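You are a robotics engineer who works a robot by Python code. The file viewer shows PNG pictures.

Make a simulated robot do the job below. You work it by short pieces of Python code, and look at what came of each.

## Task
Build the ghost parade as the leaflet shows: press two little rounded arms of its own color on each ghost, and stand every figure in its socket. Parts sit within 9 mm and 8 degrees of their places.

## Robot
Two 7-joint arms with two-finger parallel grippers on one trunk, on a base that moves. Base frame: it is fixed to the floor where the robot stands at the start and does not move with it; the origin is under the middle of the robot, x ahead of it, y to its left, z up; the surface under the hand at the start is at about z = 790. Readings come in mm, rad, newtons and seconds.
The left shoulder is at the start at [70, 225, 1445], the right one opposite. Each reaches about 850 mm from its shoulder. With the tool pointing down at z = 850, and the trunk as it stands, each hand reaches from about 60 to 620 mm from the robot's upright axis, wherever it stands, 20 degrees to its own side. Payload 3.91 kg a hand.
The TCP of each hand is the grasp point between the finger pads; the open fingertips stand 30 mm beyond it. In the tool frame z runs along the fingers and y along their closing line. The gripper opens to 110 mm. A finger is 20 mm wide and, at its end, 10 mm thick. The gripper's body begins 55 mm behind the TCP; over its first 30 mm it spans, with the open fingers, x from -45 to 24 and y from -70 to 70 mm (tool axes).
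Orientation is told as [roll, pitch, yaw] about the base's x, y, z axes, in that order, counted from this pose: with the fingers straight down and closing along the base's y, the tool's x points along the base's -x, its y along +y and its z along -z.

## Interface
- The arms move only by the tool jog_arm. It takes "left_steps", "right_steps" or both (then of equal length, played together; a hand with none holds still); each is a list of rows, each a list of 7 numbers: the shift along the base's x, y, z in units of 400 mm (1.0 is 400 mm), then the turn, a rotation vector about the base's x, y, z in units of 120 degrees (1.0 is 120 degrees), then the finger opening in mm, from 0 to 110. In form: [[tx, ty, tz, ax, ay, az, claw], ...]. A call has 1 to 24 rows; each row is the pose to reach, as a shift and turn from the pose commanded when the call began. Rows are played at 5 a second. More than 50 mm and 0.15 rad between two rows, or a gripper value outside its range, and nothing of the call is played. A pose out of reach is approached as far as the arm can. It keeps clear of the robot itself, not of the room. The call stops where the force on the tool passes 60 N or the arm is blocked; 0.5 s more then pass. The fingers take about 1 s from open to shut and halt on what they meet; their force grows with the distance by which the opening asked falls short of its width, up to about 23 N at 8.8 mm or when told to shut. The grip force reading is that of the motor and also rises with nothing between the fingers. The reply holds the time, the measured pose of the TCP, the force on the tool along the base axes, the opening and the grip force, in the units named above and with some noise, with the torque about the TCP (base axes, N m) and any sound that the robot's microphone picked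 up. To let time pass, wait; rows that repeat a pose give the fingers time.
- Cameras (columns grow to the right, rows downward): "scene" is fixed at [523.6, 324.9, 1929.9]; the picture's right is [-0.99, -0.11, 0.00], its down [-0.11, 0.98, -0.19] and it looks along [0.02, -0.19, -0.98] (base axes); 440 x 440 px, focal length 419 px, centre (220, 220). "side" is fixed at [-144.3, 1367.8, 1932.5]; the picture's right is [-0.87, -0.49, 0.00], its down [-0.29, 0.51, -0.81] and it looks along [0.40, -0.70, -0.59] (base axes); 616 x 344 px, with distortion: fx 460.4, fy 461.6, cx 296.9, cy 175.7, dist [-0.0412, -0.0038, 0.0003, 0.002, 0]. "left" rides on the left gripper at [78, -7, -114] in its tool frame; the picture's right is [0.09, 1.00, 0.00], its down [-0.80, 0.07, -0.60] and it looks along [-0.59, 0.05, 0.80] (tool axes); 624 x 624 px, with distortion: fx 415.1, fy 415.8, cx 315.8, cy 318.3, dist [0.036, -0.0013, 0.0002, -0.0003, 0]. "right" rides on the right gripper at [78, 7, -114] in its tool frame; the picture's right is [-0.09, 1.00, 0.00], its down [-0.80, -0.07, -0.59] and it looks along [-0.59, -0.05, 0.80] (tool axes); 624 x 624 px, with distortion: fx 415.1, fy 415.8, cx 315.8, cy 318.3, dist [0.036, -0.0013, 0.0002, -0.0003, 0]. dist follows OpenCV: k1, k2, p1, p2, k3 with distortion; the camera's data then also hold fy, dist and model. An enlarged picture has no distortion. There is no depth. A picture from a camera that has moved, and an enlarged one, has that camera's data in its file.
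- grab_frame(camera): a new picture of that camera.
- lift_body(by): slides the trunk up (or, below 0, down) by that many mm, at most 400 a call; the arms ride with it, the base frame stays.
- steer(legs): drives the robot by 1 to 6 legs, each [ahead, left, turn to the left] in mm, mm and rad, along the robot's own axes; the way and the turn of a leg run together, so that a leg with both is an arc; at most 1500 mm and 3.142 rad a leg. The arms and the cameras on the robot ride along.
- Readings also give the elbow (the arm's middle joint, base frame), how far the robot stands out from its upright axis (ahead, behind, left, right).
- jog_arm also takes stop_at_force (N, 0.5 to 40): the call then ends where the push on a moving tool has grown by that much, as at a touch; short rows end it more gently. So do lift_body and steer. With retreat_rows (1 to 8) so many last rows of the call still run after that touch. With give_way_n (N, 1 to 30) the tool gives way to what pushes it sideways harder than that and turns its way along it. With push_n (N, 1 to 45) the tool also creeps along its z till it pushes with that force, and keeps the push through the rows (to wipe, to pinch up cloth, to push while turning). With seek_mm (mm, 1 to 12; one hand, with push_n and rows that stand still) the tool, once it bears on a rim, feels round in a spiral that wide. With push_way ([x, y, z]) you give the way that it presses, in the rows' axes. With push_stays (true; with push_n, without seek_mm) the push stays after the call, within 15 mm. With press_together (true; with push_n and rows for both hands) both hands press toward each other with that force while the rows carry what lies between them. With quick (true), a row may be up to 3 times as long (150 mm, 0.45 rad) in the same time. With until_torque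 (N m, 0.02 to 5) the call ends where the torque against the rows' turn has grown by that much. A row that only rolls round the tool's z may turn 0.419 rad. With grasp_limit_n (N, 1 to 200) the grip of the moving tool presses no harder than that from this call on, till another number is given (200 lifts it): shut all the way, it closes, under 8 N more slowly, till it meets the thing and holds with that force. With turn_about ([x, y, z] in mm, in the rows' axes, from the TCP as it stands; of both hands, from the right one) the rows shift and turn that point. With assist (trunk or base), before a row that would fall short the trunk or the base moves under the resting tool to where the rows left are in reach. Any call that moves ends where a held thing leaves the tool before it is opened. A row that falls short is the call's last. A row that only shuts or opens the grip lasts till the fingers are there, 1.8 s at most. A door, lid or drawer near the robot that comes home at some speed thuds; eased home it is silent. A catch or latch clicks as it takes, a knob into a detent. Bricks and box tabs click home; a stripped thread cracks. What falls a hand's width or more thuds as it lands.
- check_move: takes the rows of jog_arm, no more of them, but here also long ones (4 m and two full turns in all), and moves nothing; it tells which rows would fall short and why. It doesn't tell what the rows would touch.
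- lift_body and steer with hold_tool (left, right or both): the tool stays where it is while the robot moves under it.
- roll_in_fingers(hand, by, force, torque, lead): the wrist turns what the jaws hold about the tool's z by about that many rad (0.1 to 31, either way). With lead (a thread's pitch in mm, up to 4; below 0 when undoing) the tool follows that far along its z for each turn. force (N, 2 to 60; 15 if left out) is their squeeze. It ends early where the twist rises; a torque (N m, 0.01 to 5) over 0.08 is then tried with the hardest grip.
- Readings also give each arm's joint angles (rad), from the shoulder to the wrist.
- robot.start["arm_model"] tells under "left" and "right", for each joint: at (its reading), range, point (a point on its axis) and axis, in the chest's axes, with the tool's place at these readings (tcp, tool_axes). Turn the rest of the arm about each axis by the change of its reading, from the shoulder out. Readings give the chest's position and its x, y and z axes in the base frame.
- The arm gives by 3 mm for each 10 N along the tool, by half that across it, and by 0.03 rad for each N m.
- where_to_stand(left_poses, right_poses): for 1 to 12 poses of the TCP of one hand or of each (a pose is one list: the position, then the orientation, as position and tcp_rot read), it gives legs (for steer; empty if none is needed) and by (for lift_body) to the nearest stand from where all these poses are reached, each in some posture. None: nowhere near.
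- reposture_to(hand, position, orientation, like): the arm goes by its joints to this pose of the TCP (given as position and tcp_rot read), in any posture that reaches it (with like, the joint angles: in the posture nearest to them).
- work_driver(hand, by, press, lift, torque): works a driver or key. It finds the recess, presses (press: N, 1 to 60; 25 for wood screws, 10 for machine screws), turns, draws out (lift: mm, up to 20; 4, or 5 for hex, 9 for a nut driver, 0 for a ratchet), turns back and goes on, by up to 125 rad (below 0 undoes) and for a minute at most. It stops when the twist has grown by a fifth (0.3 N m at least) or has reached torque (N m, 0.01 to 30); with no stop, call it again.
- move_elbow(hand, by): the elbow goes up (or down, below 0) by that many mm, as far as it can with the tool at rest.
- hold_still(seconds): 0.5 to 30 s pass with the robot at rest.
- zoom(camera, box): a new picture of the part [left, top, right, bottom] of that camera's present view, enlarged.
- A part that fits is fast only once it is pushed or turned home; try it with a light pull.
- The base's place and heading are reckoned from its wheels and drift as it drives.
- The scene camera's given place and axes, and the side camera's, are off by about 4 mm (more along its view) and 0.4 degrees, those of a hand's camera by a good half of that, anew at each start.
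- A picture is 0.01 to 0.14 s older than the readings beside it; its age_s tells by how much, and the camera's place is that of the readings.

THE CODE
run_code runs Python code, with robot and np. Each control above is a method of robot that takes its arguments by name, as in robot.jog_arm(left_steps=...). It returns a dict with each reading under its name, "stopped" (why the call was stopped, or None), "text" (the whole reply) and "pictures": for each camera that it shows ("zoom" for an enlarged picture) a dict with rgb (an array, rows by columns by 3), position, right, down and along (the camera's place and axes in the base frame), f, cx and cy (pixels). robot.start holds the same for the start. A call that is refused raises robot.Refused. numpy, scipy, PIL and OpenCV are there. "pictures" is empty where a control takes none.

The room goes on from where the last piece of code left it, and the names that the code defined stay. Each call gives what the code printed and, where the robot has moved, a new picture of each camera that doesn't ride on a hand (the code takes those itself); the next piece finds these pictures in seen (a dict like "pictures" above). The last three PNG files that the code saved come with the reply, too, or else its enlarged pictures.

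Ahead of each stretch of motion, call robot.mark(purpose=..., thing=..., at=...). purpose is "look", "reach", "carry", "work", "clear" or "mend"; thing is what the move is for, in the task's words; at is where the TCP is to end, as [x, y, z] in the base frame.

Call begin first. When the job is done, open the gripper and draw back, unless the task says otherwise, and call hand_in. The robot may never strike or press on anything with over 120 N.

Request:
begin()

```text
The code runs in /workdir/runs/start0.
clock: 0.0
left_position: [396.4, 279.0, 1064.8]
left_tcp_rot: [0.0, 0.002, 0.002]
left_contact_force: [0.0, 0.0, 0.1]
left_moment: [0.01, -0.01, -0.03]
left_opening: 109.8
left_grip_force: 0.1
left_joint angles: [0.993, 1.107, -1.272, 1.932, -1.442, -0.314, 2.337]
left_elbow: [200.4, 484.7, 1369.1]
right_position: [373.6, -36.3, 1082.6]
right_tcp_rot: [-0.001, 0.002, 0.0]
right_contact_force: [-0.2, -0.7, -0.4]
right_moment: [0.0, 0.01, 0.0]
right_opening: 110.0
right_grip_force: 0.0
right_joint angles: [-0.007, 0.012, -0.562, 2.002, 0.014, -1.988, 0.55]
right_elbow: [85.6, -216.6, 1147.3]
trunk travel left (down, up): [-940.0, 0.0]
robot x, y, heading: [2.0, 0.7, 0.001]
stands out: [473.0, 265.0, 560.0, 288.0]
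chest position: [4.8, 2.3, 1444.3]
chest axes: [[1.0, 0.0, -0.003], [0.0, 1.0, -0.0015], [0.003, 0.0015, 1.0]]
at 0 s; pictures: scene, side
```

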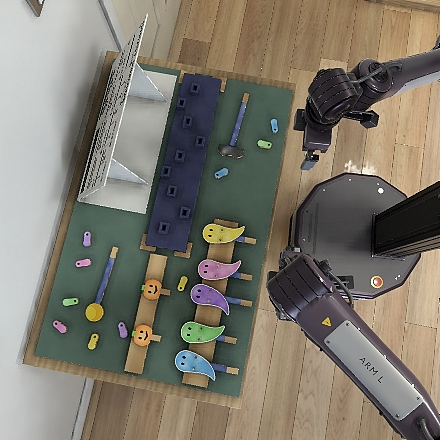

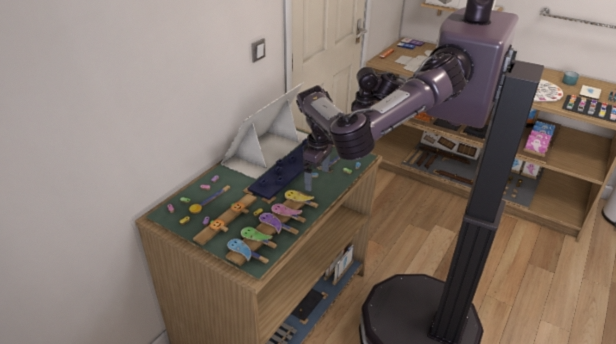

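```python
from PIL import Image
import cv2, json
def save(p,name,scale=1):
    im=Image.fromarray(np.asarray(p['rgb']).astype(np.uint8))
    if scale!=1: im=im.resize((int(im.width*scale),int(im.height*scale)),Image.LANCZOS)
    im.save(name)
print(robot.start.keys())
for k,v in robot.start['pictures'].items():
    print(k,{a:b for a,b in v.items() if a!='rgb'})
print(robot.start['arm_model'])
z=robot.zoom(camera='scene',box=[60,0,280,220]); p=z['pictures']['zoom']; save(p,'a.png'); print(p['rgb'].shape,{a:b for a,b in p.items() if a!='rgb'})
z=robot.zoom(camera='scene',box=[30,200,270,440]); p=z['pictures']['zoom']; save(p,'b.png')
z=robot.zoom(camera='side',box=[130,70,390,300]); p=z['pictures']['zoom']; save(p,'c.png')
```

```text
dict_keys(['stopped', 'text', 'clock', 'left_position', 'left_tcp_rot', 'left_contact_force', 'left_moment', 'left_opening', 'left_grip_force', 'left_joint angles', 'left_elbow', 'right_position', 'right_tcp_rot', 'right_contact_force', 'right_moment', 'right_opening', 'right_grip_force', 'right_joint angles', 'right_elbow', 'trunk travel left (down, up)', 'robot x, y, heading', 'stands out', 'chest position', 'chest axes', 'pictures', 'arm_model'])
scene {'position': array([ 523.6,  324.9, 1929.9]), 'right': array([-0.9938, -0.1111,  0.    ]), 'down': array([-0.1091,  0.9756, -0.1905]), 'along': array([ 0.0212, -0.1893, -0.9817]), 'f': 419.0, 'cx': 220.0, 'cy': 220.0, 'age_s': 0.037}
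right {'position': array([ 294.9,  -28.4, 1196.4]), 'right': array([8.840e-02, 9.961e-01, 1.000e-04]), 'down': array([ 0.8012, -0.0711,  0.5941]), 'along': array([ 0.5917, -0.0524, -0.8044]), 'f': 415.1, 'cx': 315.8, 'cy': 318.3, 'fy': 415.8, 'dist': array([ 0.036 , -0.0013,  0.0002, -0.0003,  0.    ]), 'model': 'radial', 'age_s': 0.036}
left {'position': array([ 318.9,  272.6, 1177.1]), 'right': array([-0.0883,  0.9961, -0.0015]), 'down': array([0.8019, 0.072 , 0.5931]), 'along': array([ 0.5908,  0.0511, -0.8052]), 'f': 415.1, 'cx': 315.8, 'cy': 318.3, 'fy': 415.8, 'dist': array([ 0.036 , -0.0013,  0.0002, -0.0003,  0.    ]), 'model': 'radial', 'age_s': 0.045}
side {'position': array([-144.3, 1367.8, 1932.5]), 'right': array([-0.869 , -0.4948,  0.    ]), 'down': array([-0.2915,  0.512 , -0.808 ]), 'along': array([ 0.3998, -0.7022, -0.5892]), 'f': 460.4, 'cx': 296.9, 'cy': 175.7, 'fy': 461.6, 'dist': array([-0.0412, -0.0038,  0.0003,  0.002 ,  0.    ]), 'model': 'radial', 'age_s': 0.02}
{'left': {'at': [0.99239, 1.10602, -1.27304, 1.93156, -1.44251, -0.31451, 2.33787], 'range': [[-1.15192, 2.96706], [-0.40143, 2.56563], [-2.56563, 2.56563], [0.03491, 2.51327], [-1.46608, 1.46608], [-2.00713, 2.00713], [-3.00197, 3.00197]], 'point': [[65.7, 152.9, 0.6], [65.7, 222.9, 0.7], [99.5, 303.4, -21.1], [196.0, 482.6, -76.5], [405.2, 292.2, -116.7], [389.4, 275.7, -188.1], [389.7, 275.8, -243.1]], 'axis': [[0.0, -1.0, -0.0015], [0.5442, -0.0012, 0.8389], [-0.376, -0.8943, 0.2426], [-0.3002, -0.1301, -0.945], [-0.6612, -0.6857, 0.3045], [-0.7203, 0.6937, -0.0021], [-0.0051, -0.0022, 1.0]], 'slides': [False, False, False, False, False, False, False], 'tcp': [390.4, 276.1, -378.1], 'tool_axes': [[-1.0, -0.0005, -0.0051], [-0.0005, 1.0, 0.0022], [0.0051, 0.0022, -1.0]]}, 'right': {'at':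 [-0.00628, 0.01169, -0.56287, 2.00224, 0.01466, -1.9888, 0.54943], 'range': [[-1.15192, 2.96706], [-0.40143, 2.56563], [-2.56563, 2.56563], [0.03491, 2.51327], [-1.46608, 1.46608], [-2.00713, 2.00713], [-3.00197, 3.00197]], 'point': [[65.7, -157.1, 0.2], [65.7, -227.1, 0.1], [65.4, -228.0, -89.9], [81.6, -219.5, -300.1], [308.0, -75.9, -201.3], [366.3, -40.1, -170.5], [366.5, -40.0, -225.5]], 'axis': [[0.0, -1.0, -0.0015], [-1.0, 0.0, 0.0032], [-0.0032, -0.0102, -0.9999], [0.5336, -0.8457, 0.0069], [0.3507, 0.2138, -0.9118], [0.5223, -0.8528, 0.0009], [0.005, 0.002, -1.0]], 'slides': [False, False, False, False, False, False, False], 'tcp': [367.2, -39.8, -360.5], 'tool_axes': [[-1.0, 0.0, -0.005], [0.0, 1.0, 0.002], [0.005, 0.002, -1.0]]}}
(440, 440, 3) {'position': array([ 523.6,  324.9, 1929.9]), 'right': array([-0.9938, -0.1111,  0.    ]), 'down': array([-0.1091,  0.9756, -0.1905]), 'along': array([ 0.0212, -0.1893, -0.9817]), 'f': 837.9, 'cx': 320.0, 'cy': 440.0, 'age_s': 0.037}
at 0 s; pictures: a.png, b.png, c.png
```

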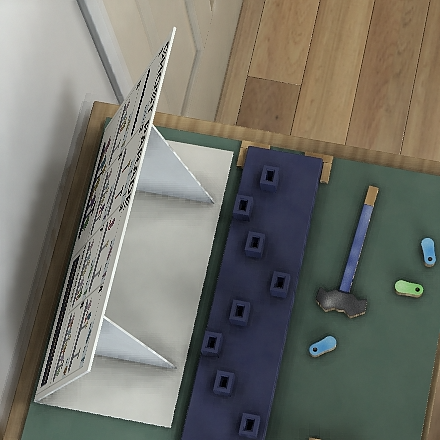

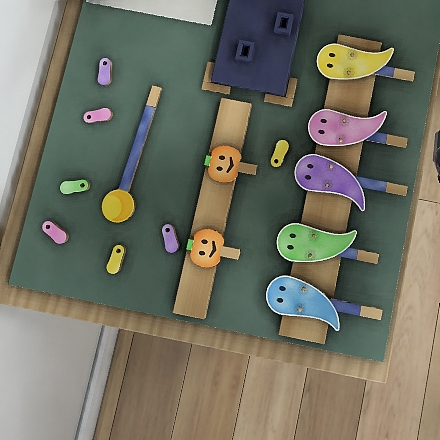

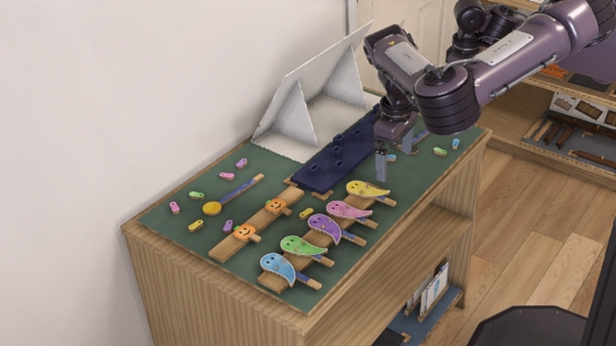

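```python
z=robot.zoom(camera='scene',box=[70,10,170,110]); p=z['pictures']['zoom']; save(p,'a.png',2)
z=robot.zoom(camera='scene',box=[60,105,160,205]); p=z['pictures']['zoom']; save(p,'b.png',2)
l=robot.grab_frame(camera='left')['pictures']['left']; r=robot.grab_frame(camera='right')['pictures']['right']
Image.fromarray(np.hstack([l['rgb'],r['rgb']]).astype(np.uint8)).save('c.png')
```

```text
at 0 s; pictures: a.png, b.png, c.png
```

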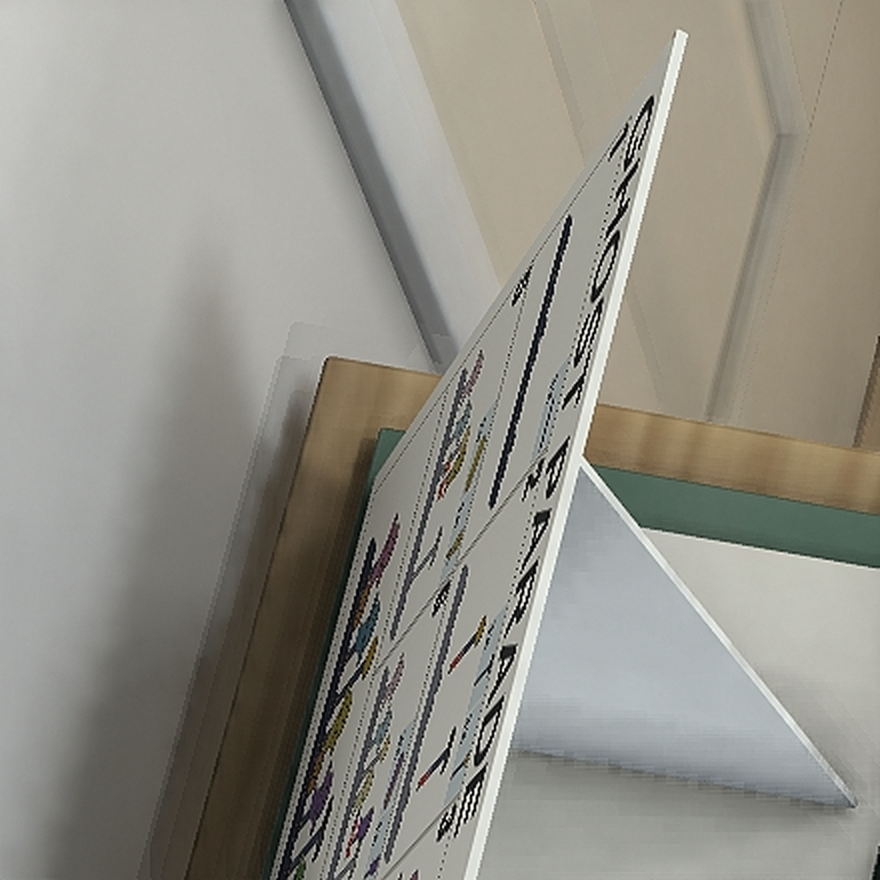

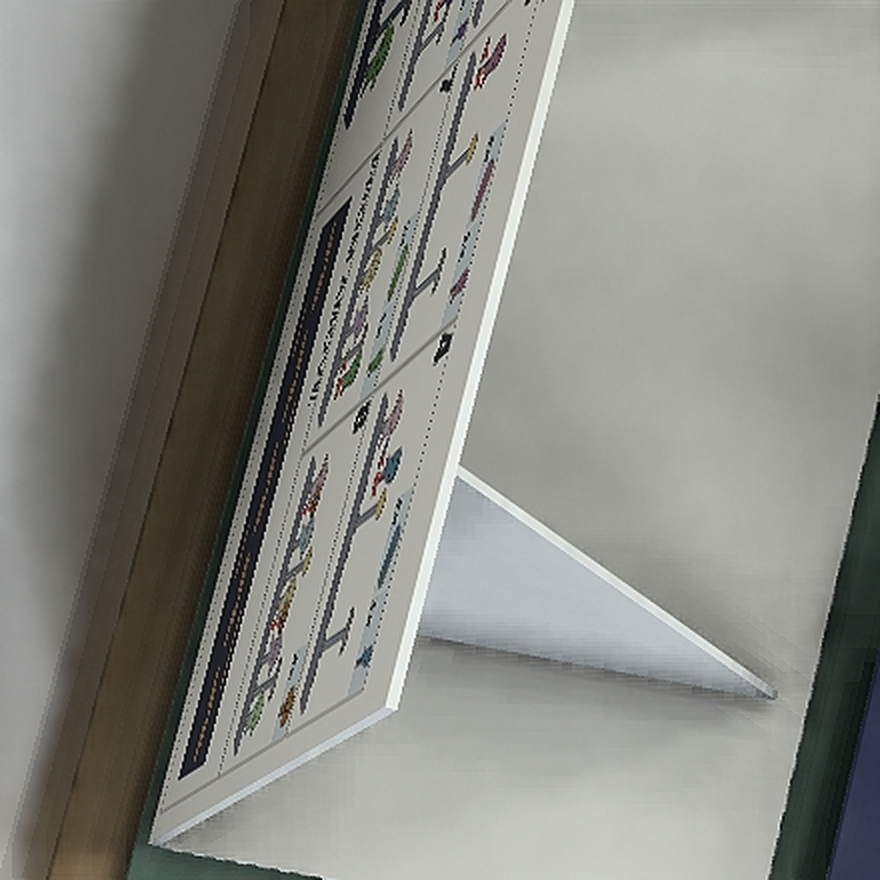

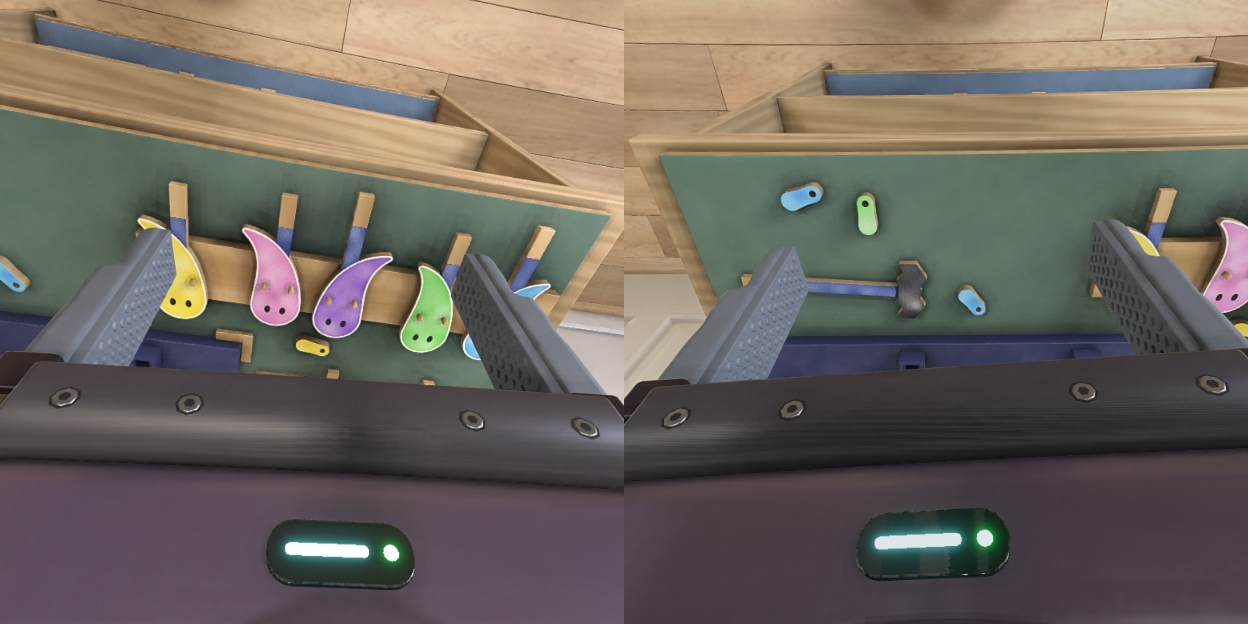

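```python
def ray(p,u,v):
    u=np.asarray(u,float); v=np.asarray(v,float)
    x=(u-p['cx'])/p['f']; y=(v-p['cy'])/p.get('fy',p['f'])
    if p.get('dist') is not None:
        K=np.array([[p['f'],0,p['cx']],[0,p.get('fy',p['f']),p['cy']],[0,0,1]])
        q=cv2.undistortPoints(np.stack([u,v],-1).reshape(-1,1,2),K,np.asarray(p['dist'],float)).reshape(u.shape+(2,))
        x=q[...,0]; y=q[...,1]
    d=np.asarray(p['along'])+x[...,None]*np.asarray(p['right'])+y[...,None]*np.asarray(p['down'])
    return d/np.linalg.norm(d,axis=-1,keepdims=True)
def onz(p,u,v,z):
    d=ray(p,u,v); o=np.asarray(p['position'],float)
    t=(z-o[2])/d[...,2]
    return o+d*t[...,None]
def proj(p,P):
    P=np.asarray(P,float)-np.asarray(p['position'],float)
    zc=P@np.asarray(p['along']); x=P@np.asarray(p['right'])/zc; y=P@np.asarray(p['down'])/zc
    if p.get('dist') is not None:
        k1,k2,p1,p2,k3=p['dist']; r2=x*x+y*y; s=1+k1*r2+k2*r2*r2+k3*r2**3
        x,y=x*s+2*p1*x*y+p2*(r2+2*x*x), y*s+p1*(r2+2*y*y)+2*p2*x*y
    return np.stack([x*p['f']+p['cx'],y*p.get('fy',p['f'])+p['cy']],-1)
def tri(obs):
    A=np.zeros((3,3)); b=np.zeros(3); L=[]
    for p,u,v in obs:
        d=ray(p,u,v); o=np.asarray(p['position'],float); M=np.eye(3)-np.outer(d,d); A+=M; b+=M@o; L.append((M,o))
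    X=np.linalg.solve(A,b)
    return X,[float(np.linalg.norm(M@(X-o))) for M,o in L]
S=robot.start['pictures']['scene']; SD=robot.start['pictures']['side']
# leaflet corners (scene px)
TLp=(70+672/8.8,10+30/8.8); TRp=(60+385/8.8,105+708/8.8); BRp=(60+150/8.8,105+843/8.8); BLp=(70+372/8.8,10+485/8.8)
print(onz(S,*BRp,793),onz(S,*BLp,793))
print(tri([(S,*TLp),(SD,130+373/616*260,70+20/616*260+ (230-260*344/616)/2)]))
print(tri([(S,*TRp),(SD,130+281/616*260,70+74/616*260+ (230-260*344/616)/2)]))
zs=[]
for cy in range(20,215,22):
    cxx=135-(cy-20)*0.25
    for j in range(3):
        dx,dy=np.random.uniform(-6,6,2)
        x0=cxx-36.5+dx; y0=min(max(cy-36.5+dy,0),360)
        zs.append(robot.zoom(camera='scene',box=[x0,y0,x0+73,y0+73])['pictures']['zoom'])
print([(round(p['f']),round(p['cx'],1),round(p['cy'],1)) for p in zs[:6]])
W,H=1600,1000
Hm=cv2.getPerspectiveTransform(np.float32([[0,0],[W,0],[W,H],[0,H]]),np.float32([TLp,TRp,BRp,BLp]))
gx,gy=np.meshgrid(np.arange(-20,W+20),np.arange(-20,H+40))
q=cv2.perspectiveTransform(np.stack([gx,gy],-1).astype(np.float32),Hm)
acc=np.zeros(gx.shape+(3,)); wt=np.zeros(gx.shape)
for p in zs:
    u=(q[...,0]-220)/419*p['f']+p['cx']-0.5; v=(q[...,1]-220)/419*p['f']+p['cy']-0.5
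    m=(u>2)&(u<437)&(v>2)&(v<437)
    im=cv2.remap(np.asarray(p['rgb']).astype(np.float32),u.astype(np.float32),v.astype(np.float32),cv2.INTER_CUBIC)
    acc+=im*m[...,None]; wt+=m
out=acc/np.maximum(wt,1)[...,None]
Image.fromarray(np.clip(out*1.35,0,255).astype(np.uint8)).save('leaf.png')
```

```text
[950.4075587   95.74736592 793.        ] [ 919.13598032 -325.55748766  793.        ]
(array([ 896.49811069, -483.13476213,  760.26651458]), [63.42886409869456, 63.428864098694724])
(array([834.310824  ,  71.02233771, 922.13623448]), [9.523262421198439, 9.523262421198506])
[(2525, 745.6, 1326.0), (2525, 710.0, 1326.0), (2525, 761.9, 1326.0), (2525, 788.4, 1282.6), (2525, 784.8, 1284.4), (2525, 795.0, 1312.8)]
at 0 s; pictures: leaf.png
```

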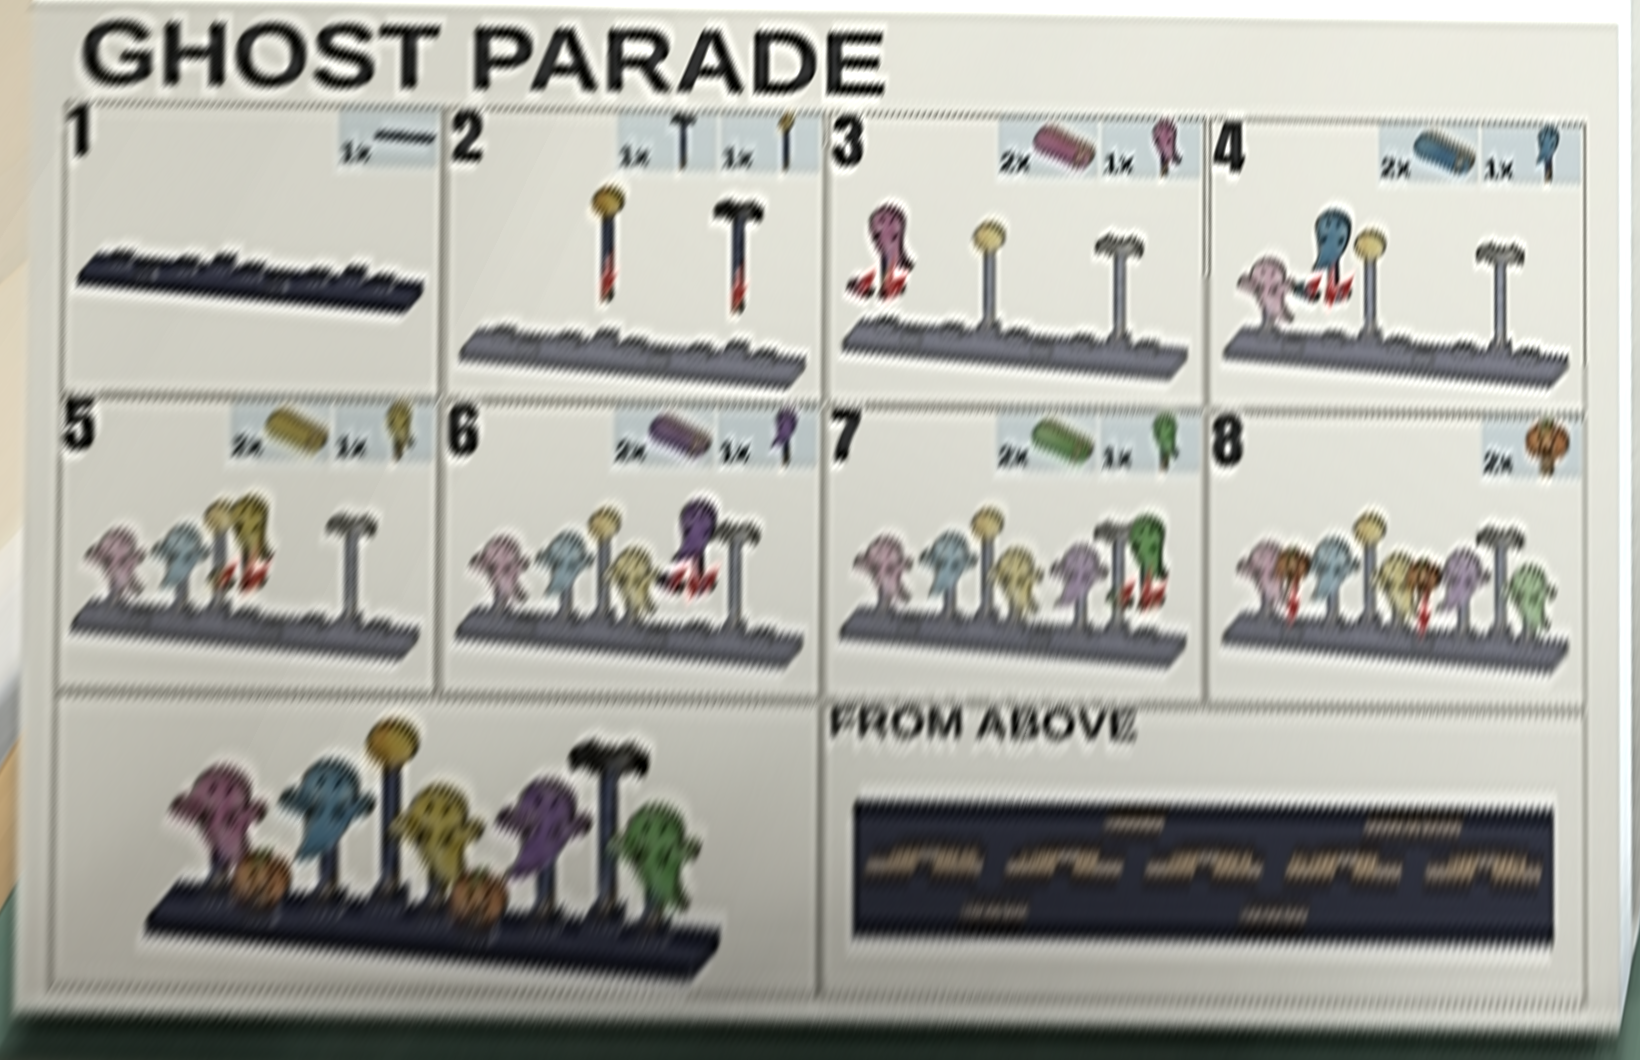

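```python
def zoom(cam,cx,cy,w,h=None):
    h=h or w
    return robot.zoom(camera=cam,box=[cx-w/2,cy-h/2,cx+w/2,cy+h/2])['pictures']['zoom']
def mosaic(ps,name,cols=2,scale=1,gain=1):
    ims=[np.asarray(p['rgb'] if isinstance(p,dict) else p) for p in ps]
    while len(ims)%cols: ims.append(np.zeros_like(ims[0]))
    a=np.vstack([np.hstack(ims[i:i+cols]) for i in range(0,len(ims),cols)])
    save({'rgb':np.clip(a.astype(float)*gain,0,255)},name,scale)
mosaic([zoom('left',275,280,104),zoom('left',350,290,104),zoom('left',425,305,104),zoom('left',313,345,104)],'a.png')
mosaic([zoom('right',205,205,104),zoom('right',295,290,104),zoom('right',140,285,104),zoom('right',290,350,104)],'b.png')
mosaic([zoom('scene',195,105,73),zoom('scene',180,165,73),zoom('scene',168,222,73),zoom('scene',155,285,73)],'c.png',scale=1.4,gain=1.5)
```

```text
at 0 s; pictures: a.png, b.png, c.png
```

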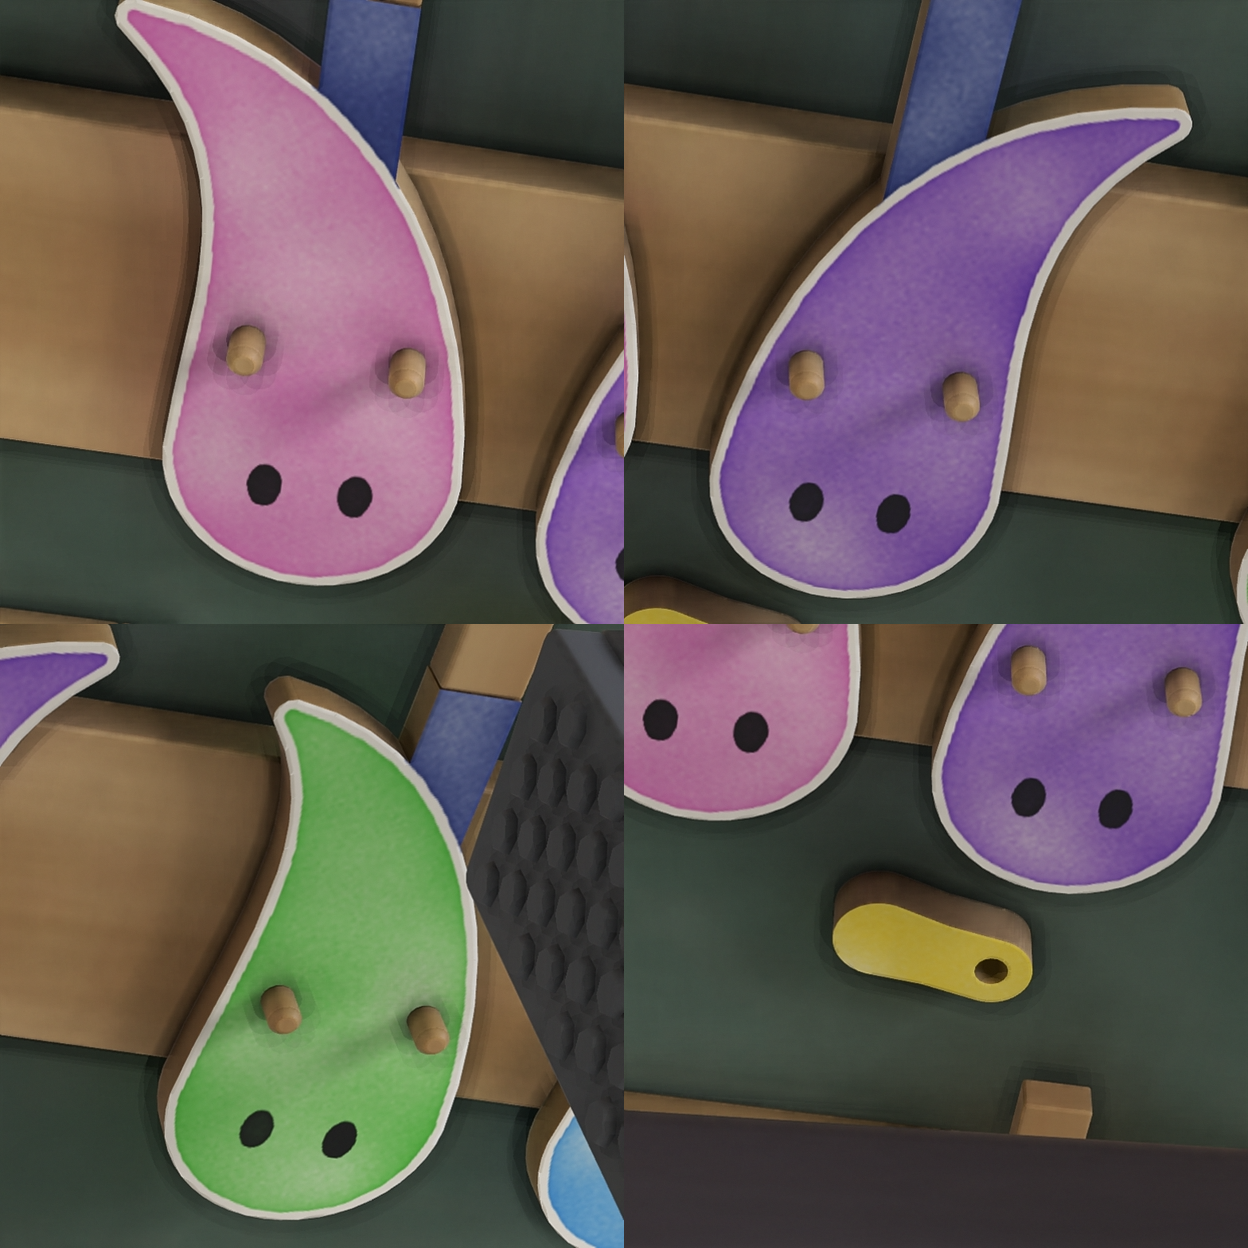

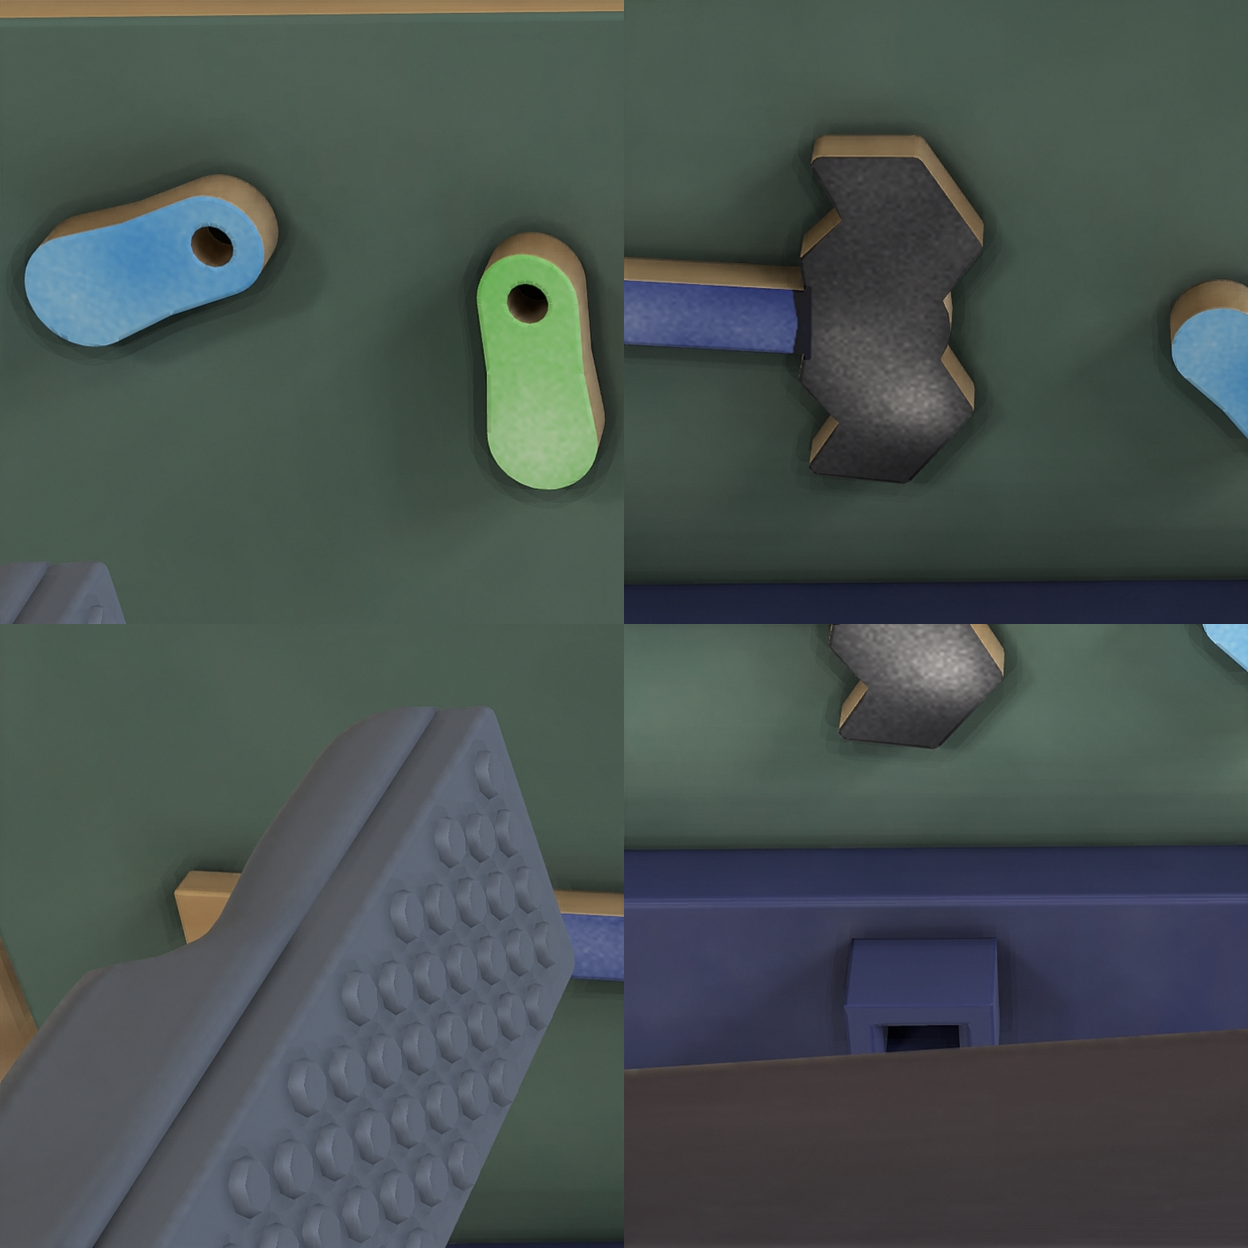

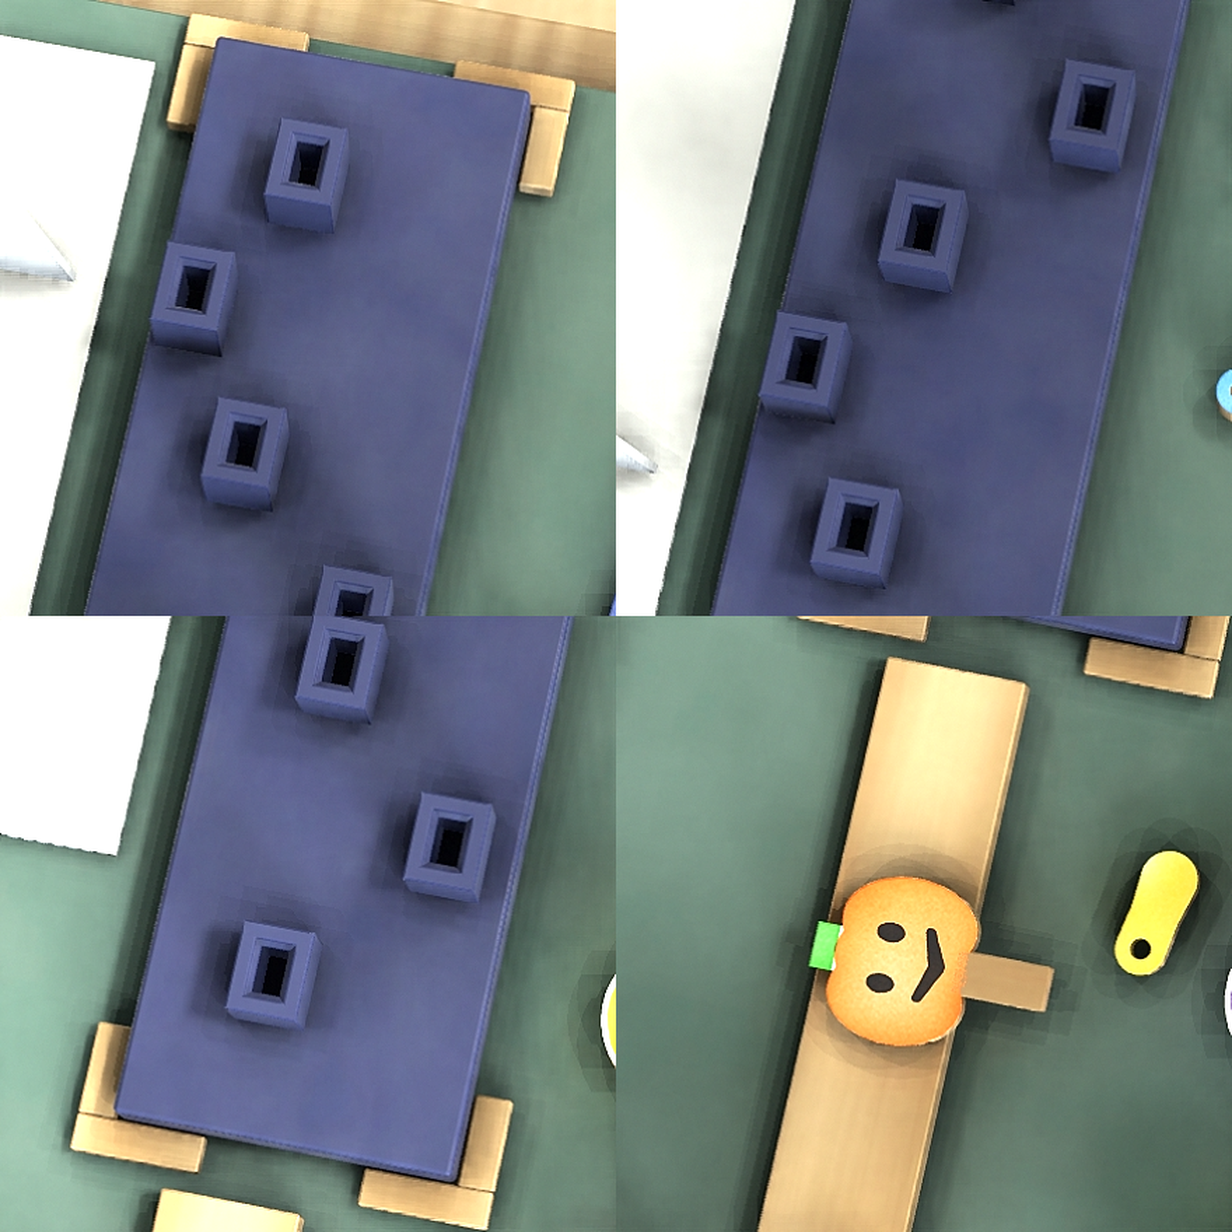

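```python
import time
t0=time.time()
def pagepts(x0,x1,y0,y1,s):
    gx,gy=np.meshgrid(np.arange(x0,x1,1/s),np.arange(y0,y1,1/s))
    return cv2.perspectiveTransform(np.stack([gx,gy],-1).astype(np.float32),Hm)
q=pagepts(100,730,680,980,2.5)
print(q.reshape(-1,2).min(0),q.reshape(-1,2).max(0))
c=(q.reshape(-1,2).min(0)+q.reshape(-1,2).max(0))/2
zf=[zoom('scene',c[0]+np.random.uniform(-4,4),c[1]+np.random.uniform(-2,2),73) for i in range(50)]
def stack(zs,q,interp=cv2.INTER_CUBIC):
    acc=np.zeros(q.shape[:2]+(3,)); wt=np.zeros(q.shape[:2])
    for p in zs:
        u=(q[...,0]-220)/419*p['f']+p['cx']-0.5; v=(q[...,1]-220)/419*p['f']+p['cy']-0.5
        m=(u>2)&(u<437)&(v>2)&(v<437)
        im=cv2.remap(np.asarray(p['rgb']).astype(np.float32),u.astype(np.float32),v.astype(np.float32),interp)
        acc+=im*m[...,None]; wt+=m
    return acc/np.maximum(wt,1)[...,None]
o=stack(zf,q,cv2.INTER_NEAREST); save({'rgb':np.clip(o*1.7,0,255)},'a.png')
print(time.time()-t0)
```

```text
[97.34165  59.644657] [119.28041  123.941154]
24.29207158088684
at 0 s; pictures: a.png
```

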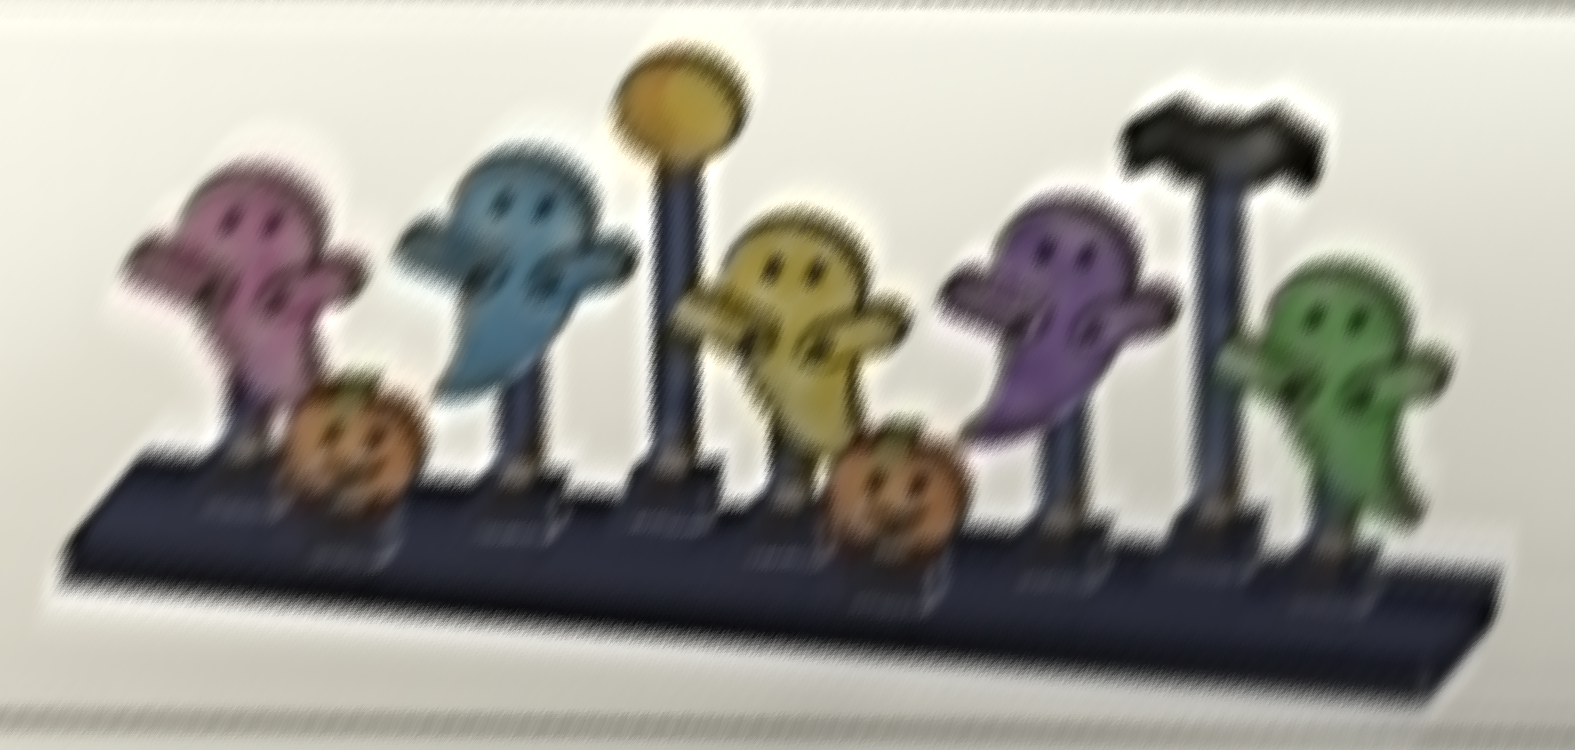

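```python
tiles=[]
for cy in range(85,400,58):
    for cx in range(60,300,58):
        P=onz(S,cx,cy,795)
        if P[0]<330 or P[0]>1050: continue
        tiles.append(zoom('scene',cx,cy,73))
print(len(tiles))
def ortho(ps,x0,x1,y0,y1,z,s,first=False):
    # picture: up=+x, left=+y
    ys=y1-(np.arange(int((y1-y0)*s))+0.5)/s; xs=x1-(np.arange(int((x1-x0)*s))+0.5)/s
    Y,X=np.meshgrid(ys,xs); Z=np.full_like(X,z) if np.isscalar(z) else z(X,Y)
    P=np.stack([X,Y,Z],-1)
    acc=np.zeros(X.shape+(3,)); wt=np.zeros(X.shape)
    for p in ps:
        uv=proj(p,P); u=uv[...,0]-0.5; v=uv[...,1]-0.5; h,w=p['rgb'].shape[:2]
        m=np.clip(np.minimum(np.minimum(u,w-1-u),np.minimum(v,h-1-v)),0,30)
        if m.max()<=0: continue
        im=cv2.remap(np.asarray(p['rgb']).astype(np.float32),u.astype(np.float32),v.astype(np.float32),cv2.INTER_CUBIC)
        acc+=im*m[...,None]; wt+=m
    return np.clip(acc/np.maximum(wt,1e-6)[...,None],0,255).astype(np.uint8)
def grid(im,x0,x1,y0,y1,s,step=50):
    im=np.ascontiguousarray(im.copy())
    for x in np.arange(np.ceil(x0/step)*step,x1,step):
        r=int((x1-x)*s); cv2.line(im,(0,r),(im.shape[1],r),(255,255,255),1); cv2.putText(im,str(int(x)),(2,r-2),0,0.45,(255,60,60),1)
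    for y in np.arange(np.ceil(y0/step)*step,y1,step):
        c=int((y1-y)*s); cv2.line(im,(c,0),(c,im.shape[0]),(255,255,255),1); cv2.putText(im,str(int(y)),(c+2,12),0,0.45,(255,60,60),1)
    return im
B=(350,1060,-380,600)
o=ortho(tiles,*B,800,1.7); Image.fromarray(grid(o,*B,1.7,100)).save('a.png')
```

```text
28
at 0 s; pictures: a.png
```

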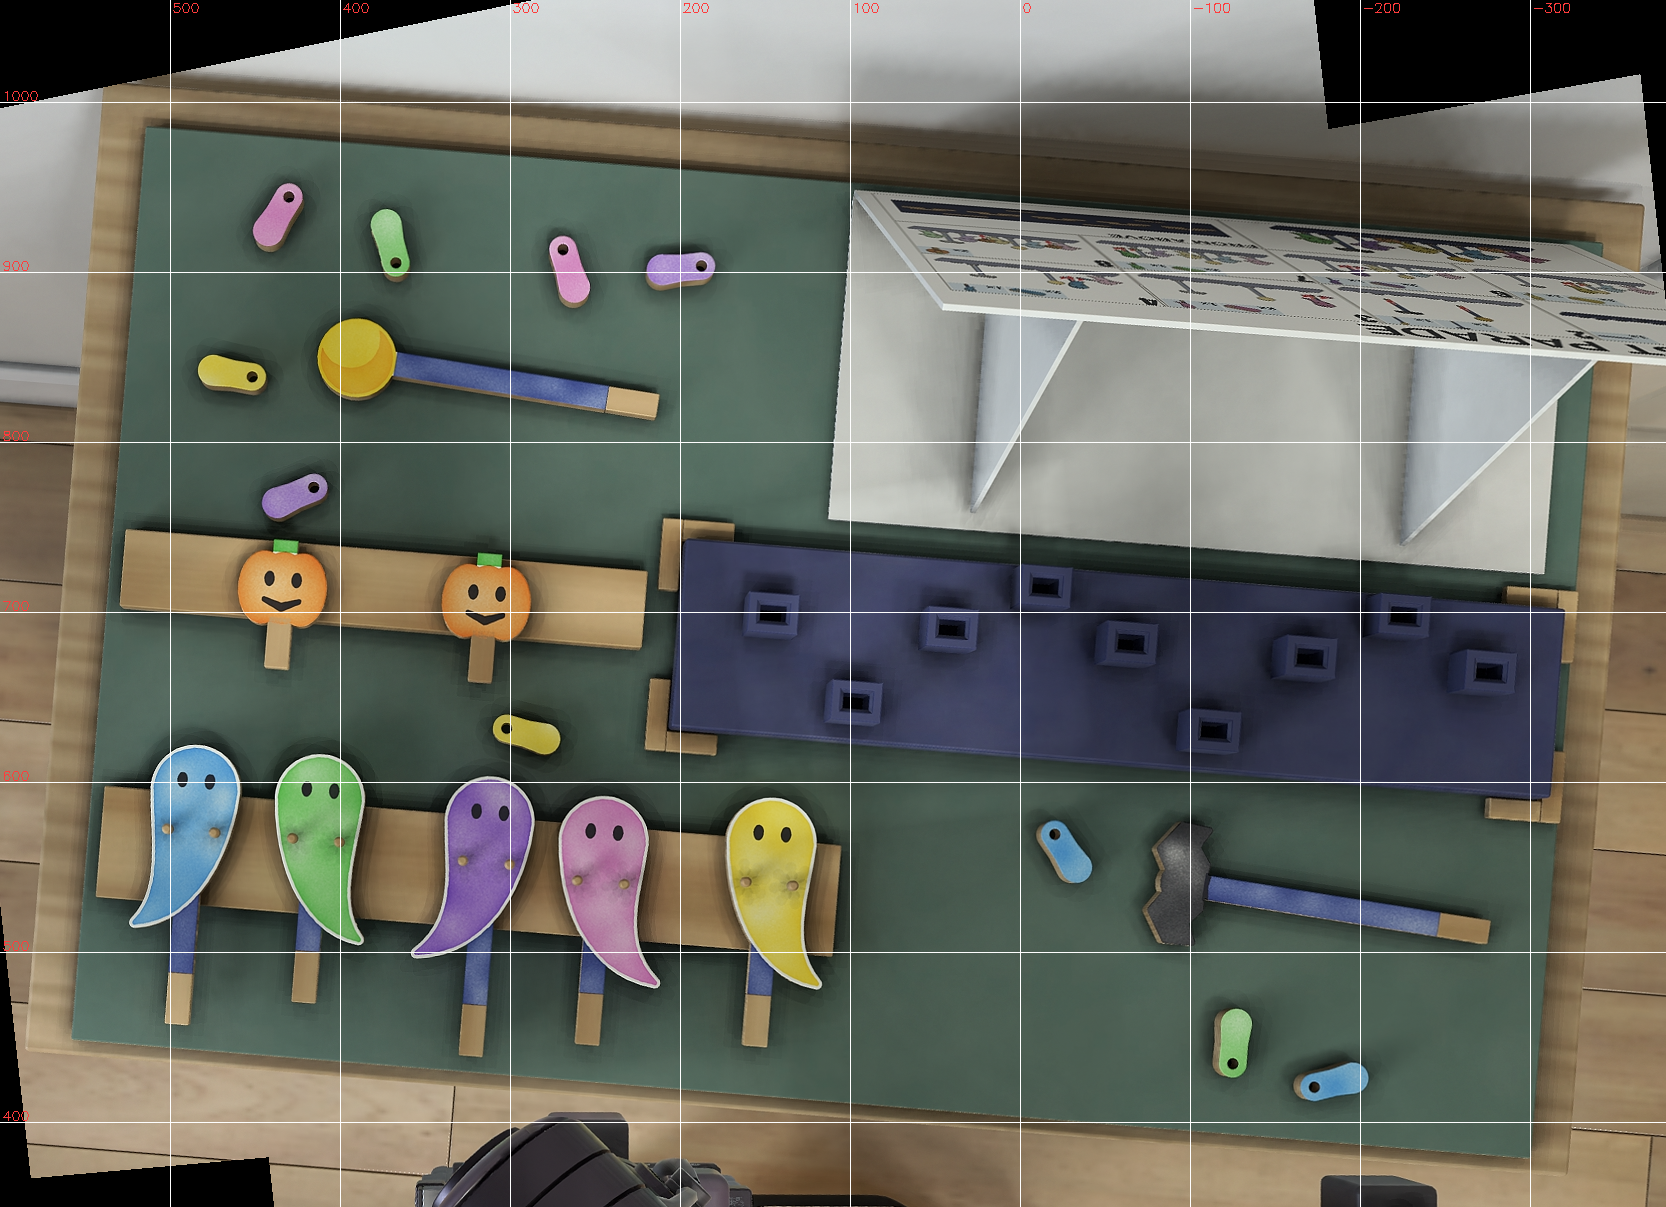

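```python
def tileset(cam,x0,x1,y0,y1,w):
    out=[]
    for cy in np.arange(y0,y1+1,w*0.85):
        for cx in np.arange(x0,x1+1,w*0.85):
            out.append(zoom(cam,cx,cy,w))
    return out
Lt=tileset('left',78,546,200,335,156); Rt=tileset('right',78,546,190,330,156)
St=tileset('side',170,380,130,290,90)
print(len(Lt),len(Rt),len(St),St[0]['rgb'].shape,St[0]['f'])
B=(380,720,-330,560)
mosaic([grid(ortho(Lt,*B,800,1.7),*B,1.7,100),grid(ortho(Rt,*B,800,1.7),*B,1.7,100)],'a.png',cols=1)
B=(350,1060,-380,600)
Image.fromarray(grid(ortho(St,*B,800,1.7),*B,1.7,100)).save('b.png')
```

```text
8 8 9 (346, 616, 3) 1759.3
at 0 s; pictures: a.png, b.png
```

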